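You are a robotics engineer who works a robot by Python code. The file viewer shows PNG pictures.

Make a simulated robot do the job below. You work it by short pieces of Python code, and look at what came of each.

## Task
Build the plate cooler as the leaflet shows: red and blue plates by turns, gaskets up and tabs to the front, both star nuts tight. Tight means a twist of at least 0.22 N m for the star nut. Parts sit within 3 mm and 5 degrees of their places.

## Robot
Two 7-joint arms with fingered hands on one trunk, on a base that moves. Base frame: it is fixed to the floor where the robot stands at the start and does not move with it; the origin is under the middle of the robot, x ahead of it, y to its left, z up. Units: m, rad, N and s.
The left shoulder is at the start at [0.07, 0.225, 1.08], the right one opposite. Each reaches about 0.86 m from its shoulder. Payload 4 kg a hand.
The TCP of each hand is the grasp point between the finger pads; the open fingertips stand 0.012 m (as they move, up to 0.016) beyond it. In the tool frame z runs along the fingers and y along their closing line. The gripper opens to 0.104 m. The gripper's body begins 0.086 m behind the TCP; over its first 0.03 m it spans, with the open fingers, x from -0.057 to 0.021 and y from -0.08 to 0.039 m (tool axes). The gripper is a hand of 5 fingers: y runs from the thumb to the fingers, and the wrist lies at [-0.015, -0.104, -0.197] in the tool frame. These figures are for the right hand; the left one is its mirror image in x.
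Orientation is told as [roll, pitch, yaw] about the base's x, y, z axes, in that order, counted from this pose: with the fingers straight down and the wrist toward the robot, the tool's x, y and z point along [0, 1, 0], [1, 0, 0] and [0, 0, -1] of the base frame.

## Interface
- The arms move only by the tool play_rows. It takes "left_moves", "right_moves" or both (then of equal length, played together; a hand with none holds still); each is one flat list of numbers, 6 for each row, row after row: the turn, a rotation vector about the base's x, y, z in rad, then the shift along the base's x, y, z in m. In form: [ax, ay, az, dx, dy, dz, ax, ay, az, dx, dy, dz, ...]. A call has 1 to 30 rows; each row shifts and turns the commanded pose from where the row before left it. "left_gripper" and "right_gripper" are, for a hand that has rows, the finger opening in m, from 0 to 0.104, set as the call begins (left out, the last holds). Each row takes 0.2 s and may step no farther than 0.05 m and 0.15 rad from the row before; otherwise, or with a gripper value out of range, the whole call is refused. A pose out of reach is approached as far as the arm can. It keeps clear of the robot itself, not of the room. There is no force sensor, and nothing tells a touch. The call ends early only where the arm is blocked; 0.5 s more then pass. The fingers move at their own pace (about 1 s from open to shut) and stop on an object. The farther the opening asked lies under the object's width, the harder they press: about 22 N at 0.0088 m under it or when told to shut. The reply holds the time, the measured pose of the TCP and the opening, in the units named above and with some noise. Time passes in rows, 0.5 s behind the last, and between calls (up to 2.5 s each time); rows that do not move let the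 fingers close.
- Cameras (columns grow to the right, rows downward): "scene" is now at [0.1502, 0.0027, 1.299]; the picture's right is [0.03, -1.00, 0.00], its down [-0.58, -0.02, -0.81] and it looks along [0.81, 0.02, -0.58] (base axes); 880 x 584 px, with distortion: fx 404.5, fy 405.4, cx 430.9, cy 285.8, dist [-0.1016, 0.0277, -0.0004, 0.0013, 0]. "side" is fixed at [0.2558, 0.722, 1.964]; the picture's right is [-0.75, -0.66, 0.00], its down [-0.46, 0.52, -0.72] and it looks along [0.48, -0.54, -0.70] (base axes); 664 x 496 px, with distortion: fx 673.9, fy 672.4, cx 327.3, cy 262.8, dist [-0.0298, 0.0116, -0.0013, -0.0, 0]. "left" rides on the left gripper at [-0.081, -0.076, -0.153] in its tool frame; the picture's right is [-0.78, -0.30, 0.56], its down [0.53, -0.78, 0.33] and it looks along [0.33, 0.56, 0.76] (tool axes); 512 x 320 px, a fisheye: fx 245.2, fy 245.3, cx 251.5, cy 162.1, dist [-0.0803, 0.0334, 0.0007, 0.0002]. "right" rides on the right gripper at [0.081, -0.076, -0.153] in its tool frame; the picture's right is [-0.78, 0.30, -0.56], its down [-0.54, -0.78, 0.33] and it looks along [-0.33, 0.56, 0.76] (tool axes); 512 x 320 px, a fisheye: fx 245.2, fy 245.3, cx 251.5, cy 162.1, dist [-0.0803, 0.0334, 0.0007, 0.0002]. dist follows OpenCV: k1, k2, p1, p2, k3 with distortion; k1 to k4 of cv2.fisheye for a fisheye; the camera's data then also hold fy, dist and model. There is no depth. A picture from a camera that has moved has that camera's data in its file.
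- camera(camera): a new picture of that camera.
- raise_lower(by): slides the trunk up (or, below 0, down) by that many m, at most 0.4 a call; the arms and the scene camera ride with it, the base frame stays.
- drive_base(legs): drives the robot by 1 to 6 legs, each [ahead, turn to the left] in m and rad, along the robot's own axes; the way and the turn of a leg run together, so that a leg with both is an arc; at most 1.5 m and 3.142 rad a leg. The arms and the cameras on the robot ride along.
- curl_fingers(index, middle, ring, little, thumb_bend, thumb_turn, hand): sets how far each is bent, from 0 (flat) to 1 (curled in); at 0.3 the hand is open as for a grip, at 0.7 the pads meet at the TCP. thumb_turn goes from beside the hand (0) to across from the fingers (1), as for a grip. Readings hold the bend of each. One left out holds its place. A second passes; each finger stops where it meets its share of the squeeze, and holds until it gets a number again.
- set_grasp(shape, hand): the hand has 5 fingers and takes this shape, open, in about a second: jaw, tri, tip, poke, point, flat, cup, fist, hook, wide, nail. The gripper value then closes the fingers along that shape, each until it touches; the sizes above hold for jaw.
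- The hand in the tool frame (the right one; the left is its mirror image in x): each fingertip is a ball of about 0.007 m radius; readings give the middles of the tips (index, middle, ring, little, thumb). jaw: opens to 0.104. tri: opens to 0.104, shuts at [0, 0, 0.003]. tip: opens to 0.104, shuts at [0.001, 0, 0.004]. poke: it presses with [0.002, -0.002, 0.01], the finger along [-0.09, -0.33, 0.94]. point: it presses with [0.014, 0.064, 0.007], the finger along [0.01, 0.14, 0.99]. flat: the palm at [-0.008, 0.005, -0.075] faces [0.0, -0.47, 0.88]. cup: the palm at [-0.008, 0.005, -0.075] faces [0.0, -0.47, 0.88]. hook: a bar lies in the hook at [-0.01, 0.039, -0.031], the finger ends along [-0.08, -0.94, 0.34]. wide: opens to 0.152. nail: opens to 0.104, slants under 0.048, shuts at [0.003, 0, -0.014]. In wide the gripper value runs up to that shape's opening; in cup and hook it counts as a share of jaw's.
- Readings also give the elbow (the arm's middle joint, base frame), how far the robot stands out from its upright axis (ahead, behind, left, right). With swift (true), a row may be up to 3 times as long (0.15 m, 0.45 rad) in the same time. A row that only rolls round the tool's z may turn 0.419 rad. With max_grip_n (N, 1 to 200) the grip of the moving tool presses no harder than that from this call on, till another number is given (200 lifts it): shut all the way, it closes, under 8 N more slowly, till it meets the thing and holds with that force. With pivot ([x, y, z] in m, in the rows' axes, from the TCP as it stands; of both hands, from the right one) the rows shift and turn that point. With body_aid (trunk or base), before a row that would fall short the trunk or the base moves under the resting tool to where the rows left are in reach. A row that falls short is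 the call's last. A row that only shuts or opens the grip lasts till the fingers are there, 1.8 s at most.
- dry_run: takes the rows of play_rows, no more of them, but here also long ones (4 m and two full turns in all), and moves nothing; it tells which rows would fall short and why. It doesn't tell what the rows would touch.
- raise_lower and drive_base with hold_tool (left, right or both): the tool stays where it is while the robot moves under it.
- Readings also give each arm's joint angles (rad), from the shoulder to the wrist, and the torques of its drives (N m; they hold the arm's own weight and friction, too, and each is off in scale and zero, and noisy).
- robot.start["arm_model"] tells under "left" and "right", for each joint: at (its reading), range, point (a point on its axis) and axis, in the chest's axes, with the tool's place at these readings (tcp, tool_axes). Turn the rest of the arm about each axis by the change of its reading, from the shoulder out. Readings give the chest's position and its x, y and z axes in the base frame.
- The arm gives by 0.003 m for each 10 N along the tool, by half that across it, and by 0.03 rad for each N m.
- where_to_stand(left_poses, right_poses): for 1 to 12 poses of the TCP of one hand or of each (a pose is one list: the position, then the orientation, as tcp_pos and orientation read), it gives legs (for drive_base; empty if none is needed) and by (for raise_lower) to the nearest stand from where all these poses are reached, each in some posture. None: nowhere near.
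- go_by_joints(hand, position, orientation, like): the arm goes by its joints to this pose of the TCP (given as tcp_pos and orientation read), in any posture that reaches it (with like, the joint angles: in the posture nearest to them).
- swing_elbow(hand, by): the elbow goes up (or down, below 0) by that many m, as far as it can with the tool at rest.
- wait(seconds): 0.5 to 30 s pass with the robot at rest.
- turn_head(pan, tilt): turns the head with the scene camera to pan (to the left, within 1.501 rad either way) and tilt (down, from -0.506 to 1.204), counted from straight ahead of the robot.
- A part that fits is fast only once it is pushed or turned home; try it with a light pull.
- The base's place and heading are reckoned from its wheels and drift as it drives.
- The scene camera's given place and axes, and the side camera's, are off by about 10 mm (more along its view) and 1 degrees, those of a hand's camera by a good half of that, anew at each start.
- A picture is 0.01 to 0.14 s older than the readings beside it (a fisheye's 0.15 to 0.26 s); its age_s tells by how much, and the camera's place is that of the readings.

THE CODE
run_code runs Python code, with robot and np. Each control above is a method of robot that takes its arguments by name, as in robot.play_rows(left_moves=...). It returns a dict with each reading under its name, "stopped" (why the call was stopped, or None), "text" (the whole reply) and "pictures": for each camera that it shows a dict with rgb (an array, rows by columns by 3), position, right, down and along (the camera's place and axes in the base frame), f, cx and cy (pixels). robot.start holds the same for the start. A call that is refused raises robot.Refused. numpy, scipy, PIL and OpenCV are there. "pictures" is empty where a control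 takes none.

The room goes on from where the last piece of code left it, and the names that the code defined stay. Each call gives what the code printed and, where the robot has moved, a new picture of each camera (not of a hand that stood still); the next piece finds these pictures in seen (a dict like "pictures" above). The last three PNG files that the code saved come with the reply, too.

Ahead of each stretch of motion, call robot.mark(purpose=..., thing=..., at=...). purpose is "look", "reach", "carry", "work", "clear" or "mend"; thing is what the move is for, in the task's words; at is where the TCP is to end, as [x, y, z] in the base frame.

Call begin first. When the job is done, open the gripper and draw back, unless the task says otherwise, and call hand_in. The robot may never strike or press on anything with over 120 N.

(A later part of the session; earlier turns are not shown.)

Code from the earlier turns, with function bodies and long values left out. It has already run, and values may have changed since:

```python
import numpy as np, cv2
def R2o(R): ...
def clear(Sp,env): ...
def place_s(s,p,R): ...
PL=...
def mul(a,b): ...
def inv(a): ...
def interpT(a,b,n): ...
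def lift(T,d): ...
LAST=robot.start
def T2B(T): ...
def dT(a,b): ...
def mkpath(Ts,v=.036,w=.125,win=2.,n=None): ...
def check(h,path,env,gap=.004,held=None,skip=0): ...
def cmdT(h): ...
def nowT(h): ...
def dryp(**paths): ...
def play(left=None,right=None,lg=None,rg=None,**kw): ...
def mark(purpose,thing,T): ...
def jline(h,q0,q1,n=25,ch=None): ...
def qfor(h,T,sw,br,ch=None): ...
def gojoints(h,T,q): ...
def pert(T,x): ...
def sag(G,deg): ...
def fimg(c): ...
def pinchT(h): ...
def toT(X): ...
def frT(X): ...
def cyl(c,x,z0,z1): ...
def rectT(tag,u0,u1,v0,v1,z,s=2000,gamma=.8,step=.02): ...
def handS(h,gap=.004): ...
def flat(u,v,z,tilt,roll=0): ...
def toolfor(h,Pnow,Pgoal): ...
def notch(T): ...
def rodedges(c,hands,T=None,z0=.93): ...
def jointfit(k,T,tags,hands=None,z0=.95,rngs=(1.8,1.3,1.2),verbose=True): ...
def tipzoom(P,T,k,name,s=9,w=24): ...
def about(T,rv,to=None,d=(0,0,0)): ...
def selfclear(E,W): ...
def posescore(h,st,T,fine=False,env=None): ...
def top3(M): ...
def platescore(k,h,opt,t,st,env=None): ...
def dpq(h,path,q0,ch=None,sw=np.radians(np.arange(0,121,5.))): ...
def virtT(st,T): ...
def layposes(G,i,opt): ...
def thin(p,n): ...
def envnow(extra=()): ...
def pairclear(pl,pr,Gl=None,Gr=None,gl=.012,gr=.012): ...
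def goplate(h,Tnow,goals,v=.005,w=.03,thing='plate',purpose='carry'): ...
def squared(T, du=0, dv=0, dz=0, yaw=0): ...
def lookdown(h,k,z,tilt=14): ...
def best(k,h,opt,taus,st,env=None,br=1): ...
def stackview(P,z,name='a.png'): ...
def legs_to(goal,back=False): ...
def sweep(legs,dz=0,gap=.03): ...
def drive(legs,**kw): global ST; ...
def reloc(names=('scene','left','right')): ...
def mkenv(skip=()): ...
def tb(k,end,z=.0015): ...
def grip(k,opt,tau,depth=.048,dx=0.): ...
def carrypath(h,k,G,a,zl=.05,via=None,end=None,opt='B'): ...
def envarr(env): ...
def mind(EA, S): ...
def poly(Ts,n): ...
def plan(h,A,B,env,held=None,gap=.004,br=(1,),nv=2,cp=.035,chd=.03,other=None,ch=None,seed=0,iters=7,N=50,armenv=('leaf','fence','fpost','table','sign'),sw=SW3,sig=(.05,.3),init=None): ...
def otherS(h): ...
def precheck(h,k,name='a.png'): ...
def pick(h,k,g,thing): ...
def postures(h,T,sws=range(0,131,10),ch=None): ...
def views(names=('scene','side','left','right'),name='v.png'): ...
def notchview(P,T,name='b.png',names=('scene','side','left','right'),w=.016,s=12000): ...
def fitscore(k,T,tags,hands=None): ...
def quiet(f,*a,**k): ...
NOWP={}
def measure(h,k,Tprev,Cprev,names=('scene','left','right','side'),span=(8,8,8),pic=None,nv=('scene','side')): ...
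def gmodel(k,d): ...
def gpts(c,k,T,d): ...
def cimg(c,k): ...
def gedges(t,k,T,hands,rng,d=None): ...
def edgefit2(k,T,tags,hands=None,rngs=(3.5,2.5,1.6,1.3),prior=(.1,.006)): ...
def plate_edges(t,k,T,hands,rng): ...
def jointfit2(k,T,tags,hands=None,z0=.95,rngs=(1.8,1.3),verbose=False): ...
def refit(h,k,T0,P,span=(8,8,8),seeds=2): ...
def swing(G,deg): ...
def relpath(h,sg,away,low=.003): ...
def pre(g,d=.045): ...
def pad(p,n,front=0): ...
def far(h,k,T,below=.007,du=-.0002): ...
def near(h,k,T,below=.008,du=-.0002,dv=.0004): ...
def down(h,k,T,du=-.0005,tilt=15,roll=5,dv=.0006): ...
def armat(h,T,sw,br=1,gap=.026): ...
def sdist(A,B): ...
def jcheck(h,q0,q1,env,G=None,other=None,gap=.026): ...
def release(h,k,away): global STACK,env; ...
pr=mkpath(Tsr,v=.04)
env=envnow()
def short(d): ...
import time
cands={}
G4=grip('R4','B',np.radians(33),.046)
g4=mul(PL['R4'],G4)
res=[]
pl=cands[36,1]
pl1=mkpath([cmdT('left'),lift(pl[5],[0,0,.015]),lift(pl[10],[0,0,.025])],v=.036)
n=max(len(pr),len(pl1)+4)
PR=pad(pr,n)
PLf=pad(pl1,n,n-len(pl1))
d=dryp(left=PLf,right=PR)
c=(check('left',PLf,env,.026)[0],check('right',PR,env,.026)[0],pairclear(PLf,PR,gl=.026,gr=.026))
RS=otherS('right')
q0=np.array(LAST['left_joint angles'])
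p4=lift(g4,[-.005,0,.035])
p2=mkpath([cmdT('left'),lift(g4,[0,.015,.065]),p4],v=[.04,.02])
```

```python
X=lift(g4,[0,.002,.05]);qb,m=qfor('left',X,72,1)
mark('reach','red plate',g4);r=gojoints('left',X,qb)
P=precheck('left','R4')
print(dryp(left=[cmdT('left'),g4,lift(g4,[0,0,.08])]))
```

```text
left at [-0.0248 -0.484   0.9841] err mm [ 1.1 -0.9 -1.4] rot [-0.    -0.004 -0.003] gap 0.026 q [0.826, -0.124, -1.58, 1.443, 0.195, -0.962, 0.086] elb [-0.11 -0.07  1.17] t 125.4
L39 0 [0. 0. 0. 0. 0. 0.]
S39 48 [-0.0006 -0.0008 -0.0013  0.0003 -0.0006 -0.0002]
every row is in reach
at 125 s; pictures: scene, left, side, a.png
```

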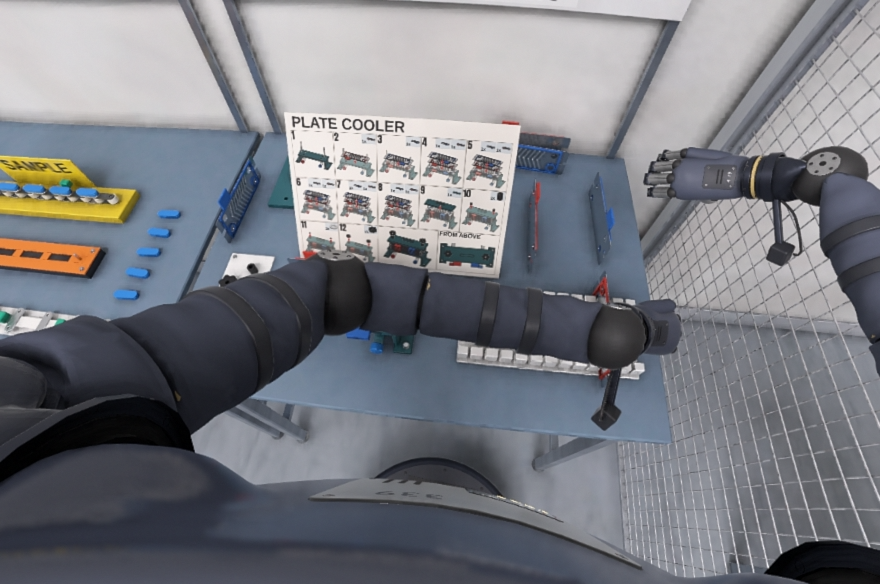

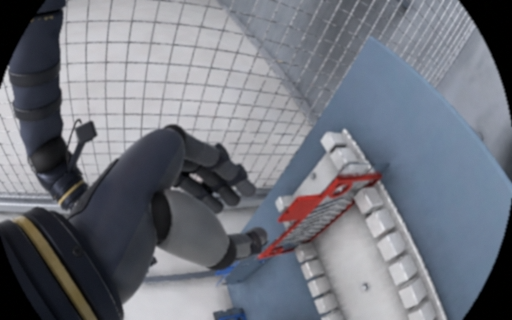

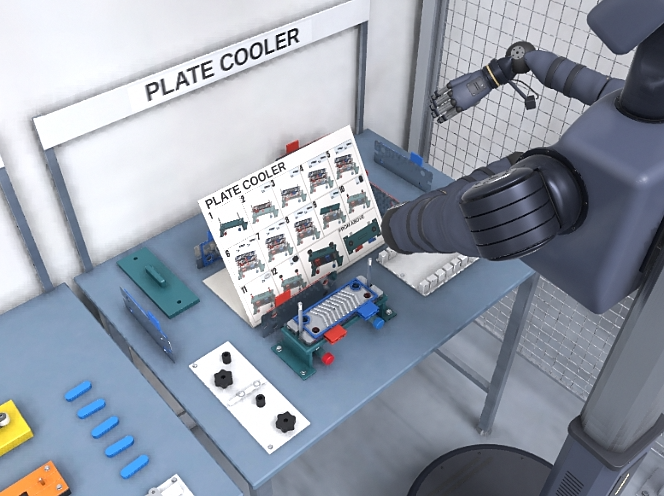

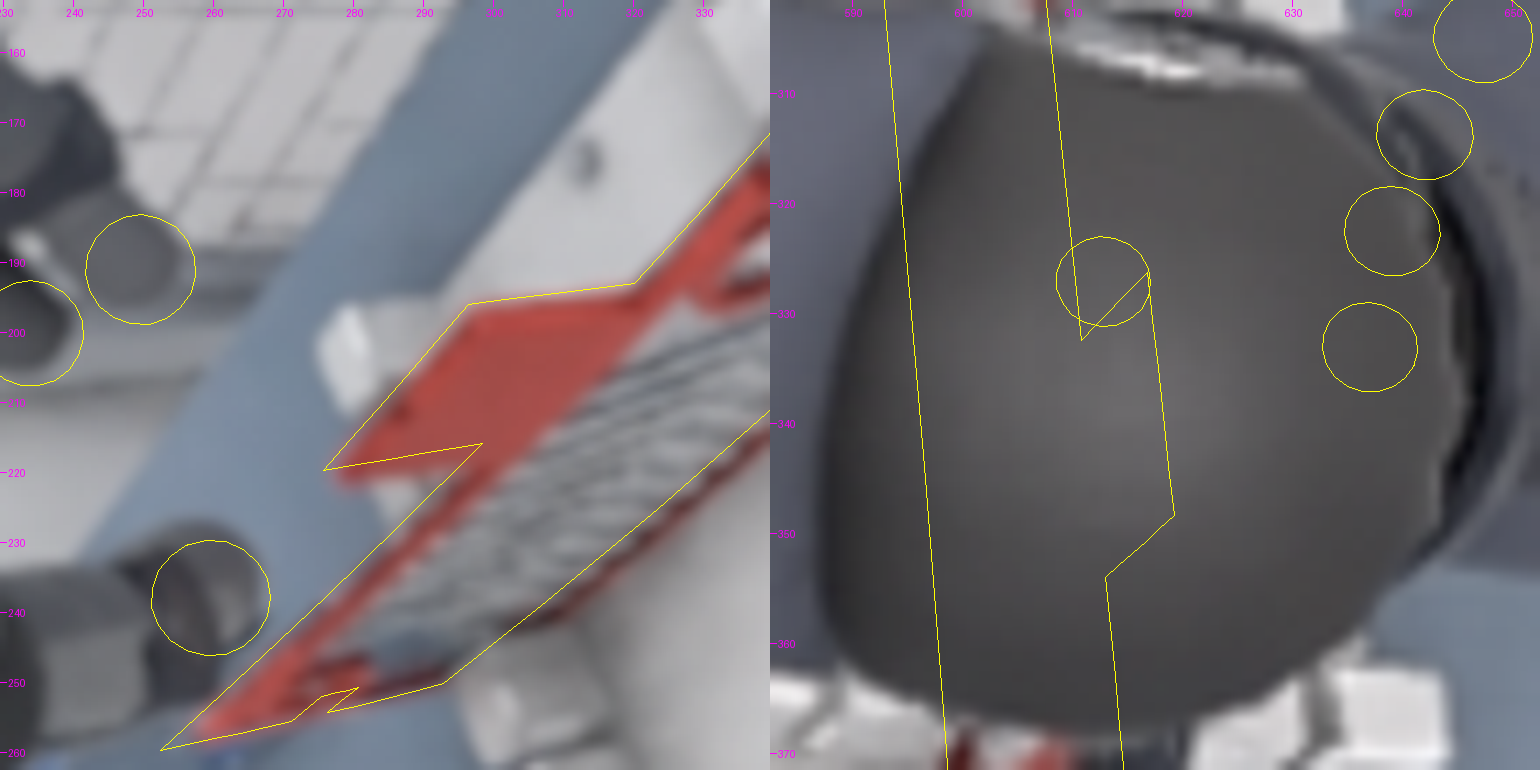

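```python
g4=lift(g4,[0,.0015,0]);env=envnow(['R4'])
Gm4=sag(grip('R4','B',np.radians(41),.046),5);Ge4=sag(grip('R4','B',np.radians(45),.046),6);hv4=mul(flat(0,0,1.058,4,5),Ge4)
lay4=[mul(flat(0,0,z,t,6),Ge4) for z,t in((1.0,4),(.946,15))]
up4=lift(g4,[0,0,.085]);cs={}
for seed,sw in((0,[30.,45,60,75]),(1,[30.,45,60,75]),(2,[60.,75,90])):
    Ts=plan('left',up4,hv4,env,held=Gm4,other=RS,cp=.045,br=(0,1),seed=seed,iters=5,sw=np.radians(sw))
    pc=mkpath([g4]+Ts,v=[.017]+[.036]*3);cs[seed]=pc
    print(len(pc),[check('left',pc,env,.004,x,skip=5)[1] for x in(sag(G4,3),Ge4)],short(dryp(left=[cmdT('left')]+thin(pc,28)+lay4)))
    r=dpq('left',thin(pc,10),LAST['left_joint angles']);print(r[0][1::2].round(2),r[1]);print(np.array([x[0] for x in thin(pc,10)]).round(2).tolist())
```

```text
plan rows 20 hand 0.052 plate 0.058 other 0.089 joint 0.19
29 [(np.float64(0.0344), 'rodR', 28), (np.float64(0.0213), 'rack', 6)] left hand would fall short: row 29, 30 (row 29: joint 3, 5 at its end (1 is at the shoulder); short by 0.02 m and 0.0 rad; another posture of the arm reaches the last pos
[[ 0.8  -0.13 -1.59  1.4   0.17 -0.93  0.09]
 [ 0.85 -0.1  -1.54  1.54  0.22 -1.03  0.05]
 [ 0.92  0.18 -1.67  1.84  0.06 -0.89  0.01]
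 [ 1.01  0.49 -1.8   2.04 -0.2  -0.65 -0.06]
 [ 1.02  0.93 -1.77  2.12 -0.53 -0.29 -0.27]
 [ 0.54  1.15 -1.15  2.07 -1.11  0.14 -0.14]
 [-0.09  1.22 -0.48  2.18 -1.66  0.41  0.03]
 [-0.71  1.19  0.12  2.29 -1.91  0.56 -0.11]
 [-1.    1.1   0.38  2.34 -2.07  0.61 -0.27]] 2.670530064808895
[[-0.03, -0.48, 0.94], [-0.03, -0.48, 0.97], [-0.03, -0.48, 1.02], [-0.02, -0.41, 1.03], [-0.01, -0.33, 1.05], [0.04, -0.2, 1.08], [0.06, -0.11, 1.1], [0.02, -0.05, 1.09], [-0.02, 0.01, 1.08], [-0.05, 0.05, 1.07]]
plan rows 21 hand 0.045 plate 0.053 other 0.101 joint 0.22
29 [(np.float64(0.0344), 'rodR', 28), (np.float64(0.023), 'rack', 6)] left hand would fall short: row 29, 30 (row 29: joint 3, 5 at its end (1 is at the shoulder); short by 0.019 m and 0.0 rad; another posture of the arm reaches the last po
[[ 0.8  -0.13 -1.59  1.41  0.17 -0.93  0.09]
 [ 0.85 -0.1  -1.54  1.55  0.22 -1.04  0.04]
 [ 0.84  0.15 -1.64  1.85  0.01 -1.06 -0.09]
 [ 0.89  0.44 -1.82  2.07 -0.29 -0.95 -0.19]
 [ 1.07  0.87 -1.92  2.09 -0.78 -0.4  -0.11]
 [ 0.24  0.91 -0.68  1.89 -1.17  0.54 -0.29]
 [-0.05  1.01 -0.33  2.02 -1.42  0.71 -0.34]
 [-0.56  0.99  0.13  2.24 -1.81  0.8  -0.34]
 [-0.84  0.88  0.37  2.34 -2.03  0.83 -0.44]] 3.9769064580749145
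[[-0.03, -0.48, 0.94], [-0.03, -0.48, 0.97], [-0.03, -0.48, 1.02], [-0.03, -0.4, 1.02], [-0.02, -0.31, 1.03], [0.03, -0.21, 1.06], [0.08, -0.13, 1.09], [0.05, -0.06, 1.09], [-0.01, 0.0, 1.08], [-0.05, 0.05, 1.07]]
plan rows 22 hand 0.040 plate 0.053 other 0.076 joint 0.20
31 [(np.float64(0.0344), 'rodR', 30), (np.float64(0.0203), 'rack', 6)] left hand would fall short: row 29, 30 (row 29: joint 3, 5 at its end (1 is at the shoulder); short by 0.02 m and 0.0 rad; another posture of the arm reaches the last pos
[[ 0.91 -0.14 -1.71  1.4   0.21 -0.9   0.23]
 [ 1.09 -0.1  -1.77  1.57  0.33 -0.97  0.24]
 [ 1.21  0.03 -1.9   1.74  0.31 -0.89  0.05]
 [ 1.33  0.14 -2.05  1.87  0.26 -0.78 -0.14]
 [ 1.47  0.33 -2.23  2.01  0.09 -0.61 -0.44]
 [ 1.56  0.67 -2.32  2.07 -0.29 -0.24 -0.59]
 [ 1.25  1.09 -1.86  2.02 -1.12  0.32 -0.32]
 [ 0.62  1.51 -1.33  2.28 -2.03  0.34  0.13]
 [ 0.75  1.69 -1.63  2.34 -2.73  0.24  0.63]] 3.5815128923399087
[[-0.03, -0.48, 0.94], [-0.03, -0.48, 0.97], [-0.02, -0.47, 1.02], [-0.02, -0.42, 1.02], [-0.01, -0.38, 1.02], [0.0, -0.31, 1.03], [0.03, -0.22, 1.06], [0.04, -0.14, 1.08], [-0.02, -0.02, 1.07], [-0.05, 0.05, 1.07]]
at 125 s; pictures: scene, side
```

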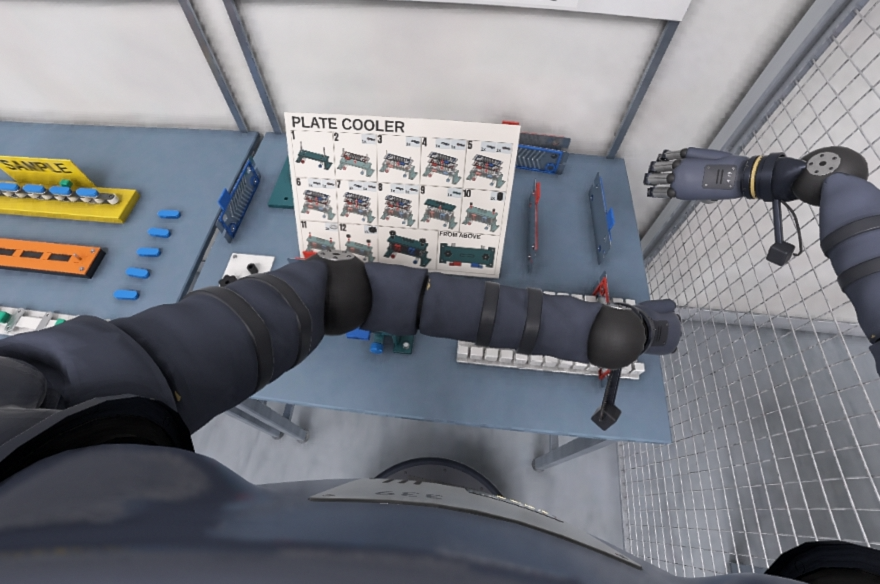

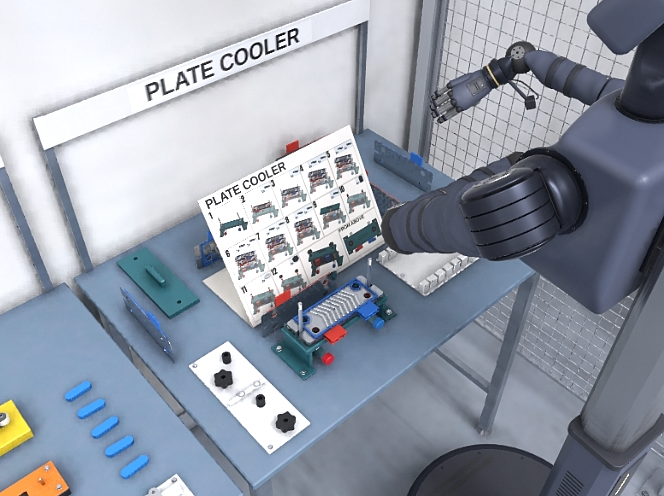

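```python
pc=cs[0]
for i in(11,13,15,17):
    for sw in(75,95):
        qa,m=qfor('left',pc[i],sw,1)
        for sw2 in(45,60):
            qb,m=qfor('left',hv4,sw2,0);j=jcheck('left',qa,qb,env,Ge4,RS,.004);print(i,pc[i][0].round(2),sw,sw2,round(m,2),j['hand'][:2],j['plate'],j['dev'],j['z'],j['rot'],j['other'])
```

```text
11 [-0.02 -0.36  1.04] 75 45 0.17 (np.float64(0.0614), 'rodL') (np.float64(0.0426), 'rodR', 24) 0.215 (np.float64(1.041), np.float64(1.253)) 2.93 0.074
11 [-0.02 -0.36  1.04] 75 60 0.17 (np.float64(0.0573), 'rodR') (np.float64(0.0426), 'rodR', 24) 0.167 (np.float64(1.041), np.float64(1.2)) 2.71 0.09
11 [-0.02 -0.36  1.04] 95 45 0.17 (np.float64(0.0614), 'rodL') (np.float64(0.0426), 'rodR', 24) 0.233 (np.float64(1.041), np.float64(1.276)) 3.06 0.033
11 [-0.02 -0.36  1.04] 95 60 0.17 (np.float64(0.0614), 'rodL') (np.float64(0.0426), 'rodR', 24) 0.182 (np.float64(1.041), np.float64(1.222)) 2.84 0.05
13 [ 0.   -0.3   1.06] 75 45 0.17 (np.float64(0.0614), 'rodL') (np.float64(0.0426), 'rodR', 24) 0.2 (np.float64(1.057), np.float64(1.257)) 2.64 0.131
13 [ 0.   -0.3   1.06] 75 60 0.17 (np.float64(0.0614), 'rodL') (np.float64(0.0426), 'rodR', 24) 0.154 (np.float64(1.057), np.float64(1.209)) 2.41 0.139
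13 [ 0.   -0.3   1.06] 95 45 0.17 (np.float64(0.0614), 'rodL') (np.float64(0.0426), 'rodR', 24) 0.21 (np.float64(1.057), np.float64(1.268)) 2.7 0.091
13 [ 0.   -0.3   1.06] 95 60 0.17 (np.float64(0.0614), 'rodL') (np.float64(0.0426), 'rodR', 24) 0.162 (np.float64(1.057), np.float64(1.22)) 2.47 0.104
15 [ 0.03 -0.23  1.07] 75 45 0.17 (np.float64(0.0613), 'rodR') (np.float64(0.0426), 'rodR', 24) 0.184 (np.float64(1.066), np.float64(1.258)) 2.4 0.187
15 [ 0.03 -0.23  1.07] 75 60 0.17 (np.float64(0.0614), 'rodL') (np.float64(0.0426), 'rodR', 24) 0.14 (np.float64(1.066), np.float64(1.213)) 2.13 0.191
15 [ 0.03 -0.23  1.07] 95 45 0.17 (np.float64(0.0614), 'rodL') (np.float64(0.0426), 'rodR', 24) 0.18 (np.float64(1.066), np.float64(1.246)) 2.33 0.145
15 [ 0.03 -0.23  1.07] 95 60 0.17 (np.float64(0.0614), 'rodL') (np.float64(0.0426), 'rodR', 24) 0.134 (np.float64(1.066), np.float64(1.204)) 2.08 0.156
17 [ 0.05 -0.17  1.09] 75 45 0.17 (np.float64(0.0614), 'rodL') (np.float64(0.0426), 'rodR', 24) 0.192 (np.float64(1.066), np.float64(1.278)) 2.39 0.239
17 [ 0.05 -0.17  1.09] 75 60 0.17 (np.float64(0.0614), 'rodL') (np.float64(0.0426), 'rodR', 24) 0.144 (np.float64(1.066), np.float64(1.231)) 2.05 0.239
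17 [ 0.05 -0.17  1.09] 95 45 0.17 (np.float64(0.0614), 'rodL') (np.float64(0.0426), 'rodR', 24) 0.143 (np.float64(1.066), np.float64(1.2)) 1.85 0.189
17 [ 0.05 -0.17  1.09] 95 60 0.17 (np.float64(0.0614), 'rodL') (np.float64(0.0426), 'rodR', 24) 0.101 (np.float64(1.066), np.float64(1.167)) 1.63 0.2
at 125 s; pictures: none, as the robot has not moved
```

```python
p1=mkpath([g4,up4,pc[11],pc[14]],v=[.017,.036,.036])
c=[check('left',p1,env,.004,x,skip=5)[1] for x in(sag(G4,3),Ge4)];d=dryp(left=[cmdT('left')]+p1);print(len(p1),c,d);assert d.startswith('every') and min(x[0] for x in c)>.015
pick('left','R4',g4,'red plate')
mark('carry','red plate',hv4);play(left=p1)
qa=np.array(LAST['left_joint angles']);qb,m=qfor('left',hv4,62,0);j=jcheck('left',qa,qb,env,Ge4,otherS('right'),.004);print(j)
TR,P=measure('left','R4',mul(cmdT('left'),inv(Gm4)),cmdT('left'),span=(16,24,24),pic='a.png',nv=None)
Gn=mul(inv(TR),cmdT('left'));print(Gn)
```

```text
16 [(np.float64(0.0474), 'rack', 6), (np.float64(0.0209), 'rack', 6)] every row is in reach
left at [-0.0268 -0.4847  0.9357] err mm [-0.9 -1.1  0.2] rot [-0.002 -0.004 -0.003] gap 0.026 q [0.768, -0.138, -1.627, 1.316, 0.124, -0.843, 0.127] elb [-0.12 -0.07  1.16] t 126.7
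left at [-0.0265 -0.4844  0.9357] err mm [-0.5 -0.8  0.2] rot [-0.001 -0.003 -0.006] gap 0.0 q [0.77, -0.138, -1.627, 1.316, 0.126, -0.841, 0.126] elb [-0.13 -0.07  1.16] t 128.4
[[-0.0063, 0.0042, 0.004], [0.0105, 0.005, 0.0026], [0.0282, 0.0033, 0.0013], [0.0436, 0.0011, -0.0116], [-0.0013, -0.0089, 0.0017]]
left at [ 0.0165 -0.2664  1.0655] err mm [-0.  -1.7 -0.7] rot [ 0.002  0.001 -0.002] gap 0.0 q [1.016, 0.71, -1.789, 2.107, -0.293, -0.503, -0.241] elb [-0.11  0.19  1.25] t 131.9
{'hand': (np.float64(0.0615), 'rodL', 24), 'plate': (np.float64(0.0426), 'rodR', 24), 'arm': (np.float64(0.143), 'rodR'), 'other': 0.137, 'dev': np.float64(0.142), 'z': (np.float64(1.066), np.float64(1.208)), 'rot': 2.25, 'dq': np.float64(2.17)}
scores [(0.54, 1.0572), (0.53, 1.056), (0.53, 1.0574)]
joint [('S40', '100:0.04', '0:0.00', '0:0.00'), ('L40', '32:0.04', '253:0.18', '0:0.00'), ('R40', '48:0.06', '85:0.35', '0:0.00'), ('D40', '0:0.00', '81:0.10', '24:0.10')]
plate (array([ 0.0795, -0.2915,  1.0567]), array([-65.2,  48. ,  24.3])) moved in hand [ 0.6 -2.5  6.4] [-8.  -3.6  0.6]
  rod 1 in plate: along 1385.2 across -1367.6, plate above tip -1854.0
  rod -1 in plate: along 682.2 across -609.8, plate above tip -837.8
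(array([0.0474, 0.05  , 0.0031]), array([[-0.8153,  0.1414, -0.5615],
       [ 0.5686,  0.0125, -0.8225],
       [-0.1093, -0.9899, -0.0906]]))
at 132 s; pictures: scene, left, side, a.png
```

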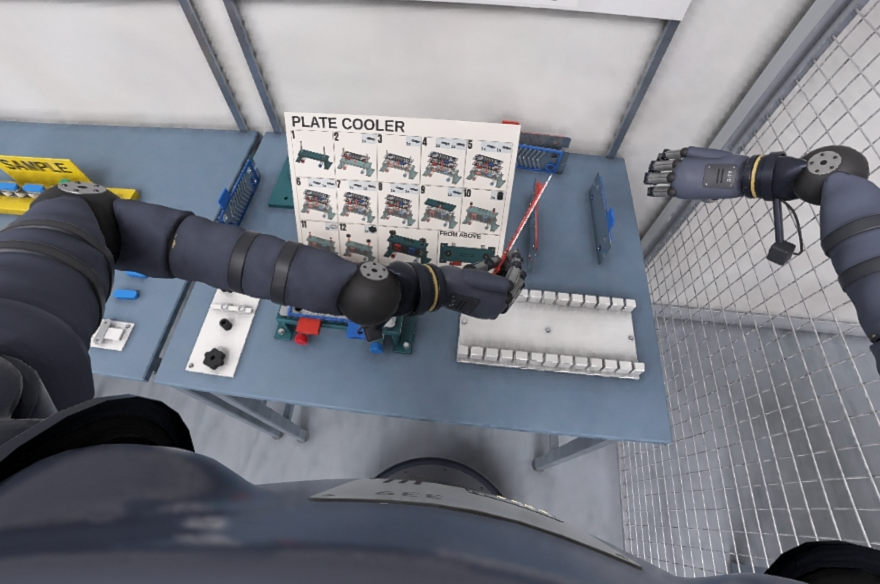

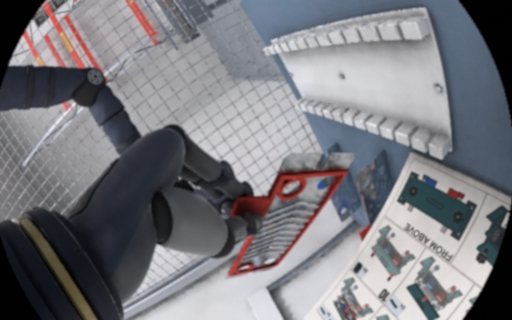

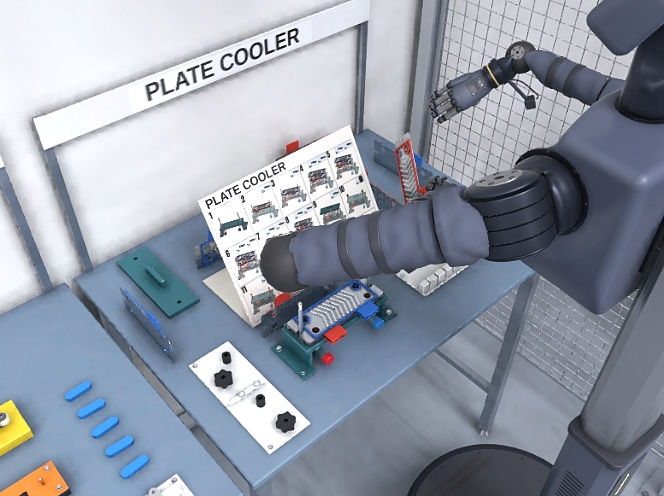

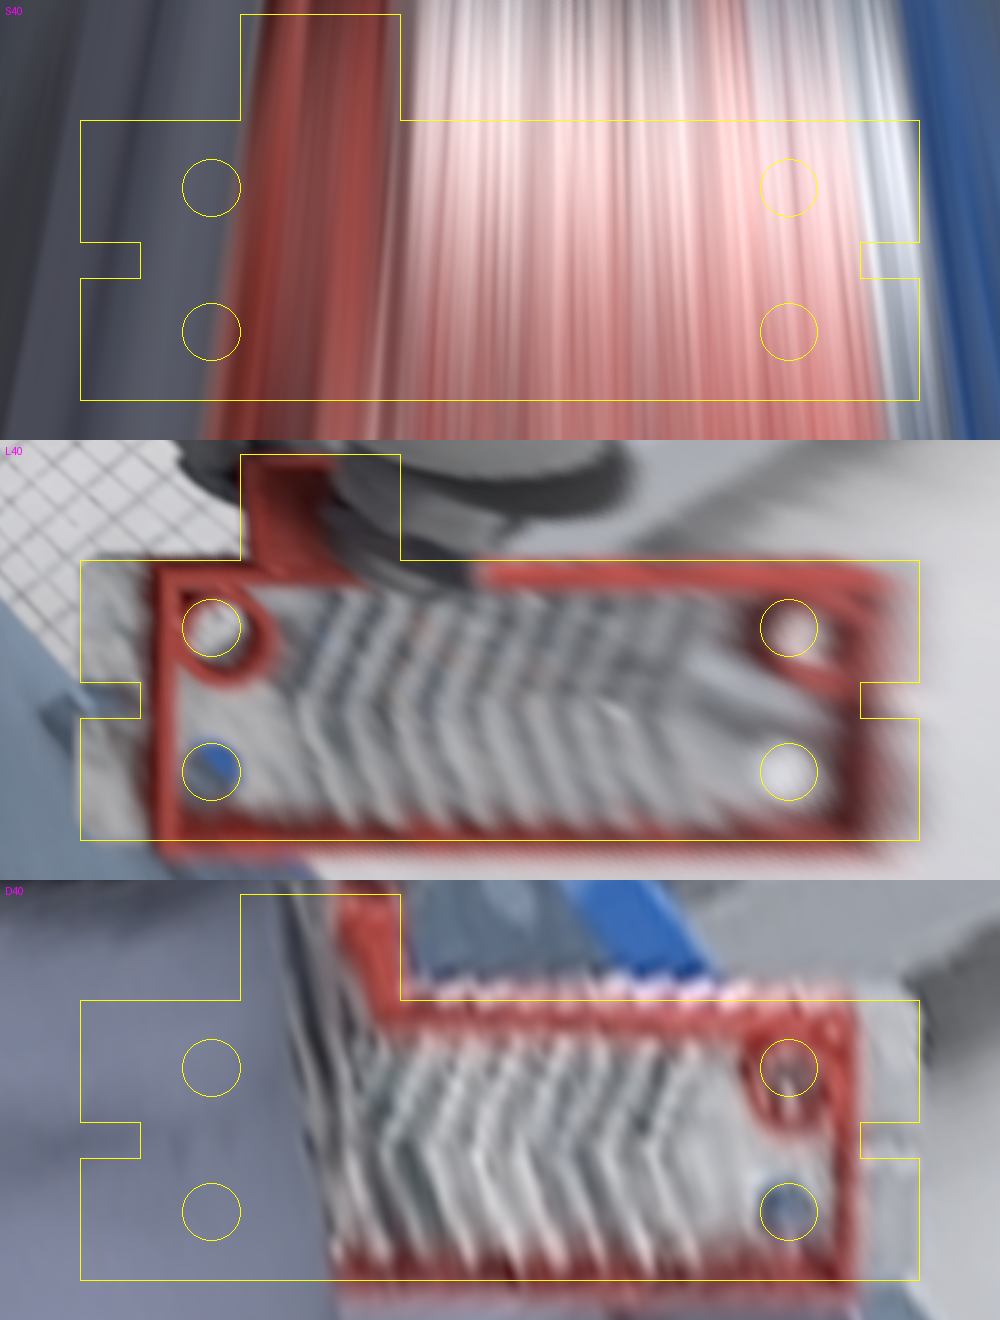

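```python
Ge4=sag(grip('R4','B',np.radians(35),.047),4)
for z,t in((1.055,4),(1.02,4),(1.02,0),(1.0,4),(.946,15)):
    X=mul(flat(0,0,z,t,6),Ge4);print(z,t);postures('left',X,(35,50,65,80))
```

```text
1.055 4
35 [-0.69  0.4   0.4   2.42 -2.26  1.12 -0.53] | [ 0.88 -1.12  2.61] [0.1 0.1] [-0.51  0.16  1.15]
50 [-0.78  0.62  0.34  2.42 -2.28  0.93 -0.34] | [ 0.86 -0.93  2.8 ] [0.1 0.1] [-0.5   0.22  1.19]
65 [-0.88  0.84  0.29  2.42 -2.36  0.75 -0.11] | [ 0.78 -0.75  3.03] [ 0.1  -0.03] [-0.48  0.27  1.24]
80 [-1.    1.07  0.28  2.42 -2.53  0.59  0.2 ] | [ 0.61 -0.59 -2.94] [0.1  0.06] [-0.44  0.31  1.3 ]
1.02 4
35 [-0.7   0.38  0.34  2.33 -2.28  1.03 -0.6 ] | [ 0.86 -1.03  2.54] [0.19 0.19] [-0.51  0.15  1.15]
50 [-0.77  0.6   0.26  2.33 -2.32  0.85 -0.4 ] | [ 0.82 -0.85  2.75] [0.19 0.19] [-0.5   0.21  1.19]
65 [-0.84  0.83  0.18  2.33 -2.42  0.67 -0.14] | [ 0.73 -0.67  3.  ] [0.19 0.  ] [-0.48  0.27  1.23]
80 [-0.9   1.06  0.11  2.33 -2.62  0.53  0.22] | [ 0.52 -0.53 -2.93] [0.19 0.08] [-0.43  0.31  1.28]
1.02 0
35 [-0.73  0.35  0.34  2.3  -2.26  0.93 -0.7 ] | [ 0.88 -0.93  2.44] [0.22 0.22] [-0.52  0.14  1.15]
50 [-0.8   0.57  0.25  2.3  -2.31  0.74 -0.48] | [ 0.83 -0.74  2.66] [0.22 0.22] [-0.51  0.21  1.19]
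65 [-0.86  0.8   0.16  2.3  -2.45  0.57 -0.19] | [ 0.69 -0.57  2.95] [0.22 0.05] [-0.48  0.26  1.23]
80 [-0.91  1.03  0.08  2.3  -2.74  0.44  0.24] | [ 0.41 -0.44 -2.9 ] [0.13 0.1 ] [-0.44  0.3   1.27]
1.0 4
35 [-0.7   0.37  0.31  2.27 -2.29  0.98 -0.64] | [ 0.85 -0.98  2.5 ] [0.24 0.24] [-0.51  0.15  1.15]
50 [-0.76  0.59  0.21  2.27 -2.33  0.8  -0.43] | [ 0.81 -0.8   2.72] [0.24 0.24] [-0.5   0.21  1.18]
65 [-0.81  0.82  0.12  2.27 -2.44  0.63 -0.15] | [ 0.7  -0.63  2.99] [0.24 0.01] [-0.47  0.26  1.23]
80 [-0.84  1.05  0.02  2.27 -2.67  0.49  0.23] | [ 0.47 -0.49 -2.91] [0.19 0.09] [-0.43  0.3   1.27]
0.946 15
35 [-0.6   0.42  0.22  2.17 -2.35  1.11 -0.49] | [ 0.79 -1.11  2.65] [0.34 0.34] [-0.48  0.16  1.14]
50 [-0.64  0.65  0.11  2.17 -2.34  0.94 -0.3 ] | [ 0.8  -0.94  2.85] [0.34 0.16] [-0.47  0.22  1.17]
65 [-0.65  0.87 -0.02  2.17 -2.38  0.77 -0.07] | [ 0.76 -0.77  3.07] [ 0.34 -0.07] [-0.44  0.27  1.21]
80 [-0.61  1.09 -0.19  2.17 -2.48  0.62  0.21] | [ 0.66 -0.62 -2.93] [0.34 0.07] [-0.39  0.31  1.26]
at 132 s; pictures: none, as the robot has not moved
```

```python
Ge4=sag(grip('R4','B',np.radians(39),.047),4);hv4=mul(flat(0.002,0,1.056,3,5),Ge4)
qa=np.array(LAST['left_joint angles']);qb,m=qfor('left',hv4,58,0);j=jcheck('left',qa,qb,env,Ge4,otherS('right'),.004);print(m,j)
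assert j['hand'][0]>.03 and j['plate'][0]>.03 and j['dev']<.19
mark('carry','red plate',hv4);gojoints('left',hv4,qb);NOWP['left']=nowT('left')[0]-cmdT('left')[0]
TR,P=measure('left','R4',flat(0.002,0,1.056,3,5),hv4,span=(16,16,24),pic='a.png',nv=None)
```

```text
0.1418103906162247 {'hand': (np.float64(0.0596), 'rodL', 24), 'plate': (np.float64(0.0415), 'rodR', 24), 'arm': (np.float64(0.143), 'rodR'), 'other': 0.132, 'dev': np.float64(0.152), 'z': (np.float64(1.063), np.float64(1.217)), 'rot': 2.31, 'dq': np.float64(2.13)}
Traceback (most recent call last):
  File "code107", line 4, in <module>
    mark('carry','red plate',hv4);gojoints('left',hv4,qb);NOWP['left']=nowT('left')[0]-cmdT('left')[0]
                                  ~~~~~~~~^^^^^^^^^^^^^^^
Refused: it found no way there; nothing moved
at 132 s; pictures: scene, side
```

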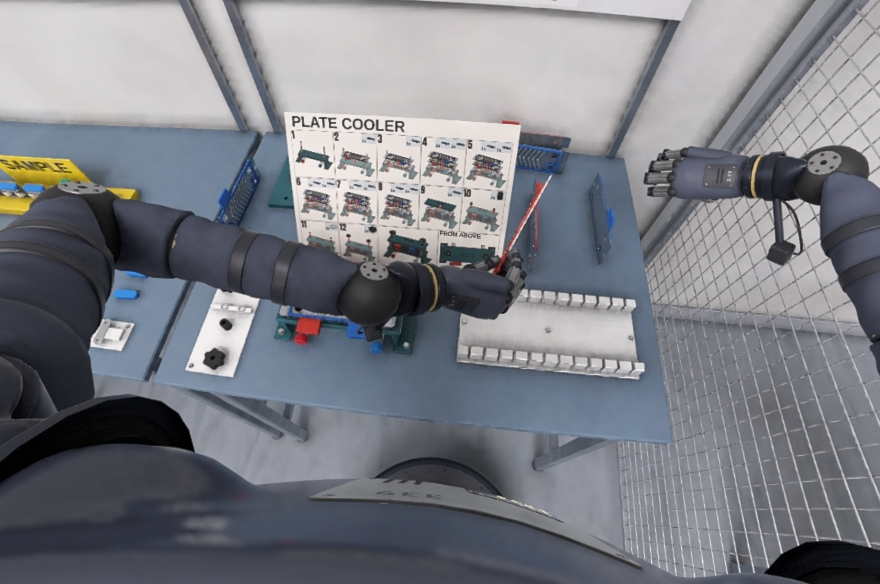

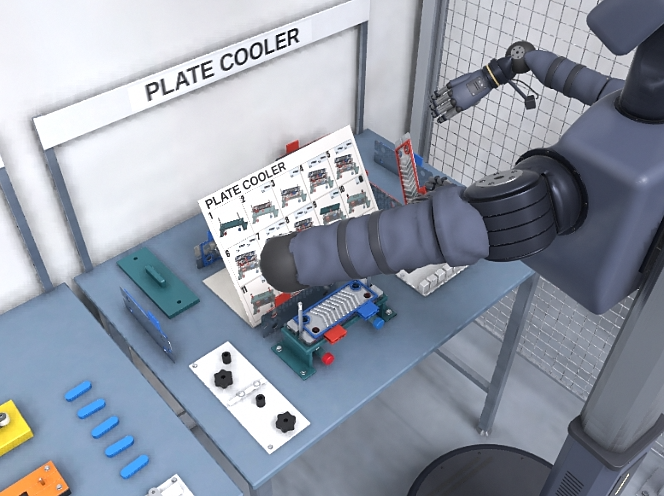

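```python
Gq=sag(grip('R4','B',np.radians(50),.047),4);hv4=mul(flat(0.012,-.005,1.056,2,5),Gq);G35=sag(grip('R4','B',np.radians(35),.047),4)
qb,m=qfor('left',hv4,62,0);j=jcheck('left',qa,qb,env,G35,otherS('right'),.004);print(qb,m,j,jcheck('left',qa,qb,env,Gq,otherS('right'),.004)['plate'])
assert j['hand'][0]>.03 and j['plate'][0]>.03 and j['dev']<.19
mark('carry','red plate',hv4);gojoints('left',hv4,qb);NOWP['left']=nowT('left')[0]-cmdT('left')[0]
TR,P=measure('left','R4',mul(hv4,inv(Ge4)),hv4,span=(16,16,24),pic='a.png',nv=None)
```

```text
[-0.7623  0.8535  0.3373  2.2648 -1.8916  0.8394 -0.6541] 0.24844824427748025 {'hand': (np.float64(0.0509), 'rodL', 24), 'plate': (np.float64(0.0411), 'rodR', 24), 'arm': (np.float64(0.143), 'rodR'), 'other': 0.138, 'dev': np.float64(0.133), 'z': (np.float64(1.063), np.float64(1.198)), 'rot': 2.2, 'dq': np.float64(2.13)} (np.float64(0.0412), 'rodR', 24)
Traceback (most recent call last):
  File "code108", line 4, in <module>
    mark('carry','red plate',hv4);gojoints('left',hv4,qb);NOWP['left']=nowT('left')[0]-cmdT('left')[0]
                                  ~~~~~~~~^^^^^^^^^^^^^^^
Refused: it found no way there; nothing moved
at 132 s; pictures: scene, side
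```

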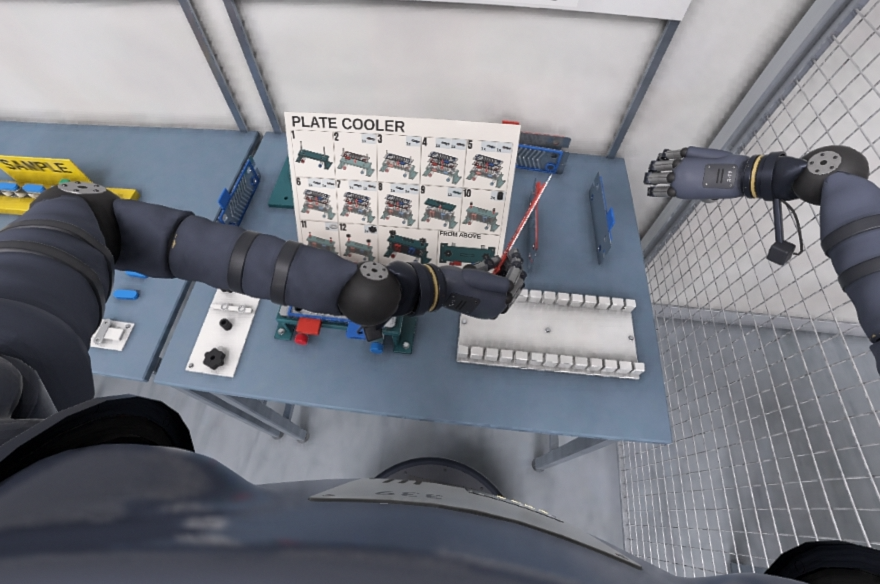

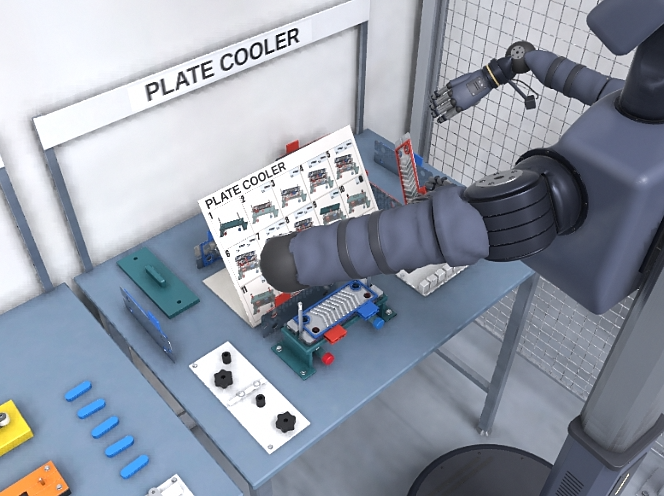

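```python
pj,_=jline('left',qa,qb,21)
for i in(18,16,14,12):
    q=qa+(qb-qa)*i/20;print(i,pj[i][0].round(3),q.round(2),np.round(R2o(T2B(pj[i])[1]),2))
mark('carry','red plate',hv4)
for i in(18,16,14):
    try: gojoints('left',pj[i],qa+(qb-qa)*i/20);break
    except robot.Refused as e: print(i,e)
```

```text
18 [-0.017 -0.027  1.092] [-0.58  0.84  0.12  2.25 -1.73  0.71 -0.61] [ 2.05  1.39 -2.1 ]
16 [-0.002 -0.085  1.127] [-0.41  0.82 -0.09  2.23 -1.57  0.57 -0.57] [ 2.23  1.11 -1.93]
14 [ 0.009 -0.133  1.159] [-0.23  0.81 -0.3   2.22 -1.41  0.44 -0.53] [ 2.21  0.86 -1.96]
12 [ 0.015 -0.175  1.183] [-0.05  0.8  -0.51  2.2  -1.25  0.3  -0.49] [ 2.14  0.63 -2.02]
18 it found no way there; nothing moved
16 it found no way there; nothing moved
14 it found no way there; nothing moved
at 132 s; pictures: scene, side
```

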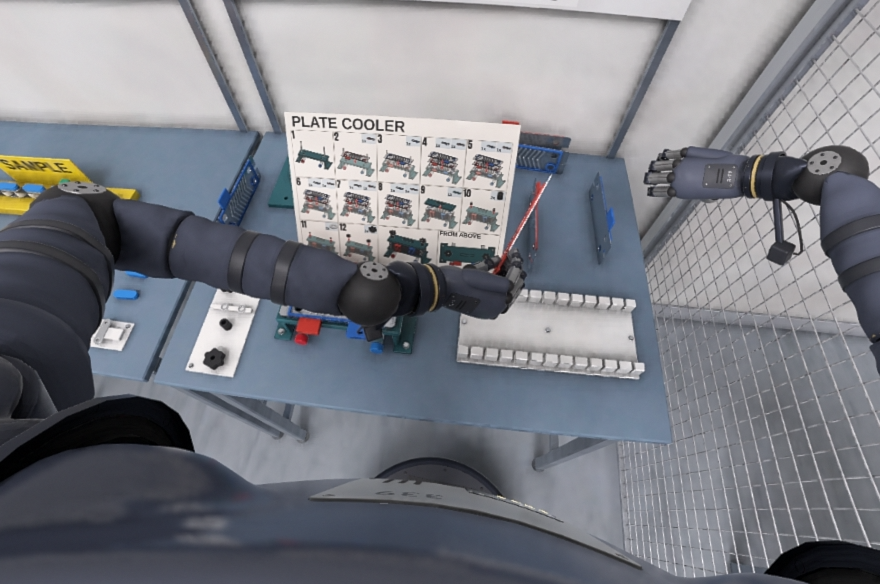

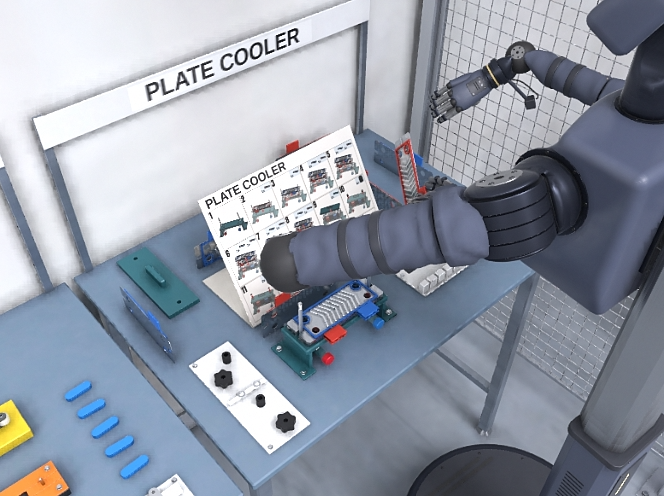

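```python
hv4=mul(flat(0.004,0,1.056,3,5),sag(grip('R4','B',np.radians(42),.047),4))
lay4=[mul(flat(0,0,z,t,6),G35) for z,t in((1.02,4),(.946,15))]
A=cmdT('left');rg=np.random.default_rng(0);ok=[];t0=time.time()
def tryp(Ts,tag):
    p=mkpath(Ts);c=[check('left',p,env,.004,x) for x in(G35,Gq)];m=min(min(x[0][0],x[1][0]) for x in c)
    if m<.025: return
    d=dryp(left=thin(p,28)+lay4);print(tag,len(p),m,short(d)[:110])
    if d.startswith('every'): ok.append((len(p),m,p,Ts))
tryp([A,pj[5],pj[10],pj[15],hv4],'jline');tryp([A,pj[10],hv4],'j10');tryp([A,hv4],'direct')
for i in range(60):
    B=interpT(A,hv4,4);Ts=[A]+[pert(b,np.r_[rg.normal(0,.3,3),rg.normal([0.02,0,.03],.04)]) for b in B[1:3]]+[hv4];tryp(Ts,i)
    if time.time()-t0>100 or len(ok)>5: break
```

```text
jline 21 0.0403 every row is in reach
j10 20 0.0403 every row is in reach
0 19 0.0385 every row is in reach
1 24 0.0291 left hand would fall short: row 24, 25 (row 24: joint 3, 5 at its end (1 is at the shoulder); short by 0.029 m
2 19 0.0345 every row is in reach
3 20 0.0403 left hand would fall short: row 14, 15, 16, 17, 18 (row 14: joint 4 at its end (1 is at the shoulder); short b
4 24 0.0311 every row is in reach
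7 20 0.0403 every row is in reach
at 132 s; pictures: scene, side
```

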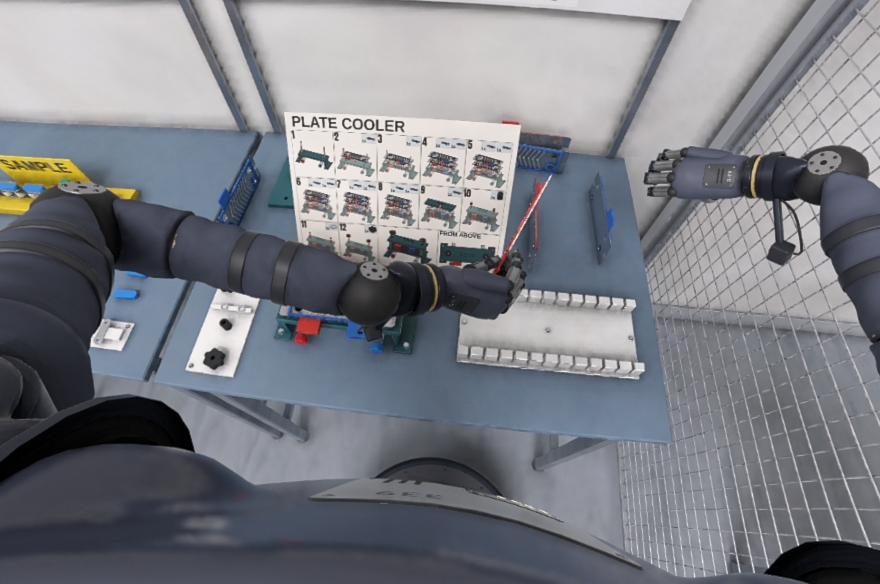

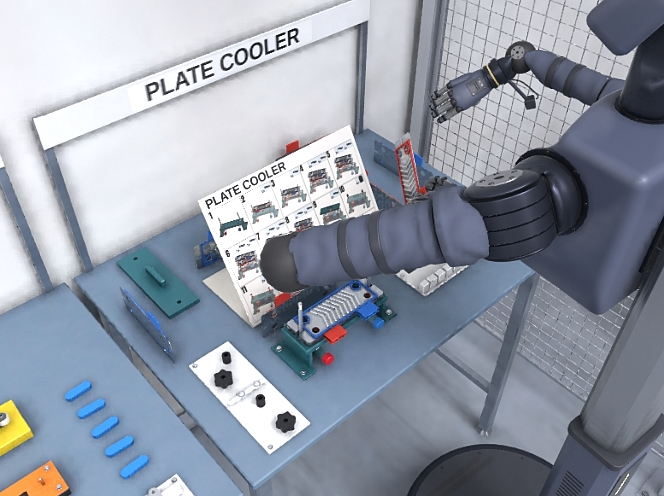

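```python
print([(o[0],round(sum(dT(a,b)[0] for a,b in zip(o[2][:-1],o[2][1:])),3)) for o in ok])
p=ok[0][2]
mark('carry','red plate',hv4);play(left=p);NOWP['left']=nowT('left')[0]-cmdT('left')[0]
TR,P=measure('left','R4',mul(hv4,inv(Ge4)),hv4,span=(16,16,24),pic='a.png',nv=None)
```

```text
[(21, np.float64(0.465)), (20, np.float64(0.426)), (19, np.float64(0.347)), (19, np.float64(0.352)), (24, np.float64(0.377)), (20, np.float64(0.415))]
left at [-0.0441  0.0466  1.0654] err mm [ 1.1 -0.1  2. ] rot [-0.002 -0.002 -0.002] gap 0.0 q [-1.026, 1.11, 0.342, 2.344, -2.211, 0.501, -0.136] elb [-0.43  0.32  1.3 ] t 136.4
scores [(0.76, 1.0477), (0.76, 1.0477), (0.75, 1.0477)]
joint [('S41', '102:0.06', '307:0.10', '0:0.00'), ('L41', '82:0.06', '196:0.23', '22:0.29'), ('R41', '68:0.07', '0:0.00', '0:0.00'), ('D41', '0:0.00', '279:0.11', '28:0.13')]
plate (array([-0.0013, -0.0045,  1.0466]), array([ 8.3, 12.2, -5.1])) moved in hand [-2.9 -2.1 -9.3] [ 3.5  9.1 -1.9]
  rod 1 in plate: along 99.7 across 9.2, plate above tip 57.4
  rod -1 in plate: along 90.4 across -10.9, plate above tip 27.7
at 136 s; pictures: scene, left, side, a.png
```

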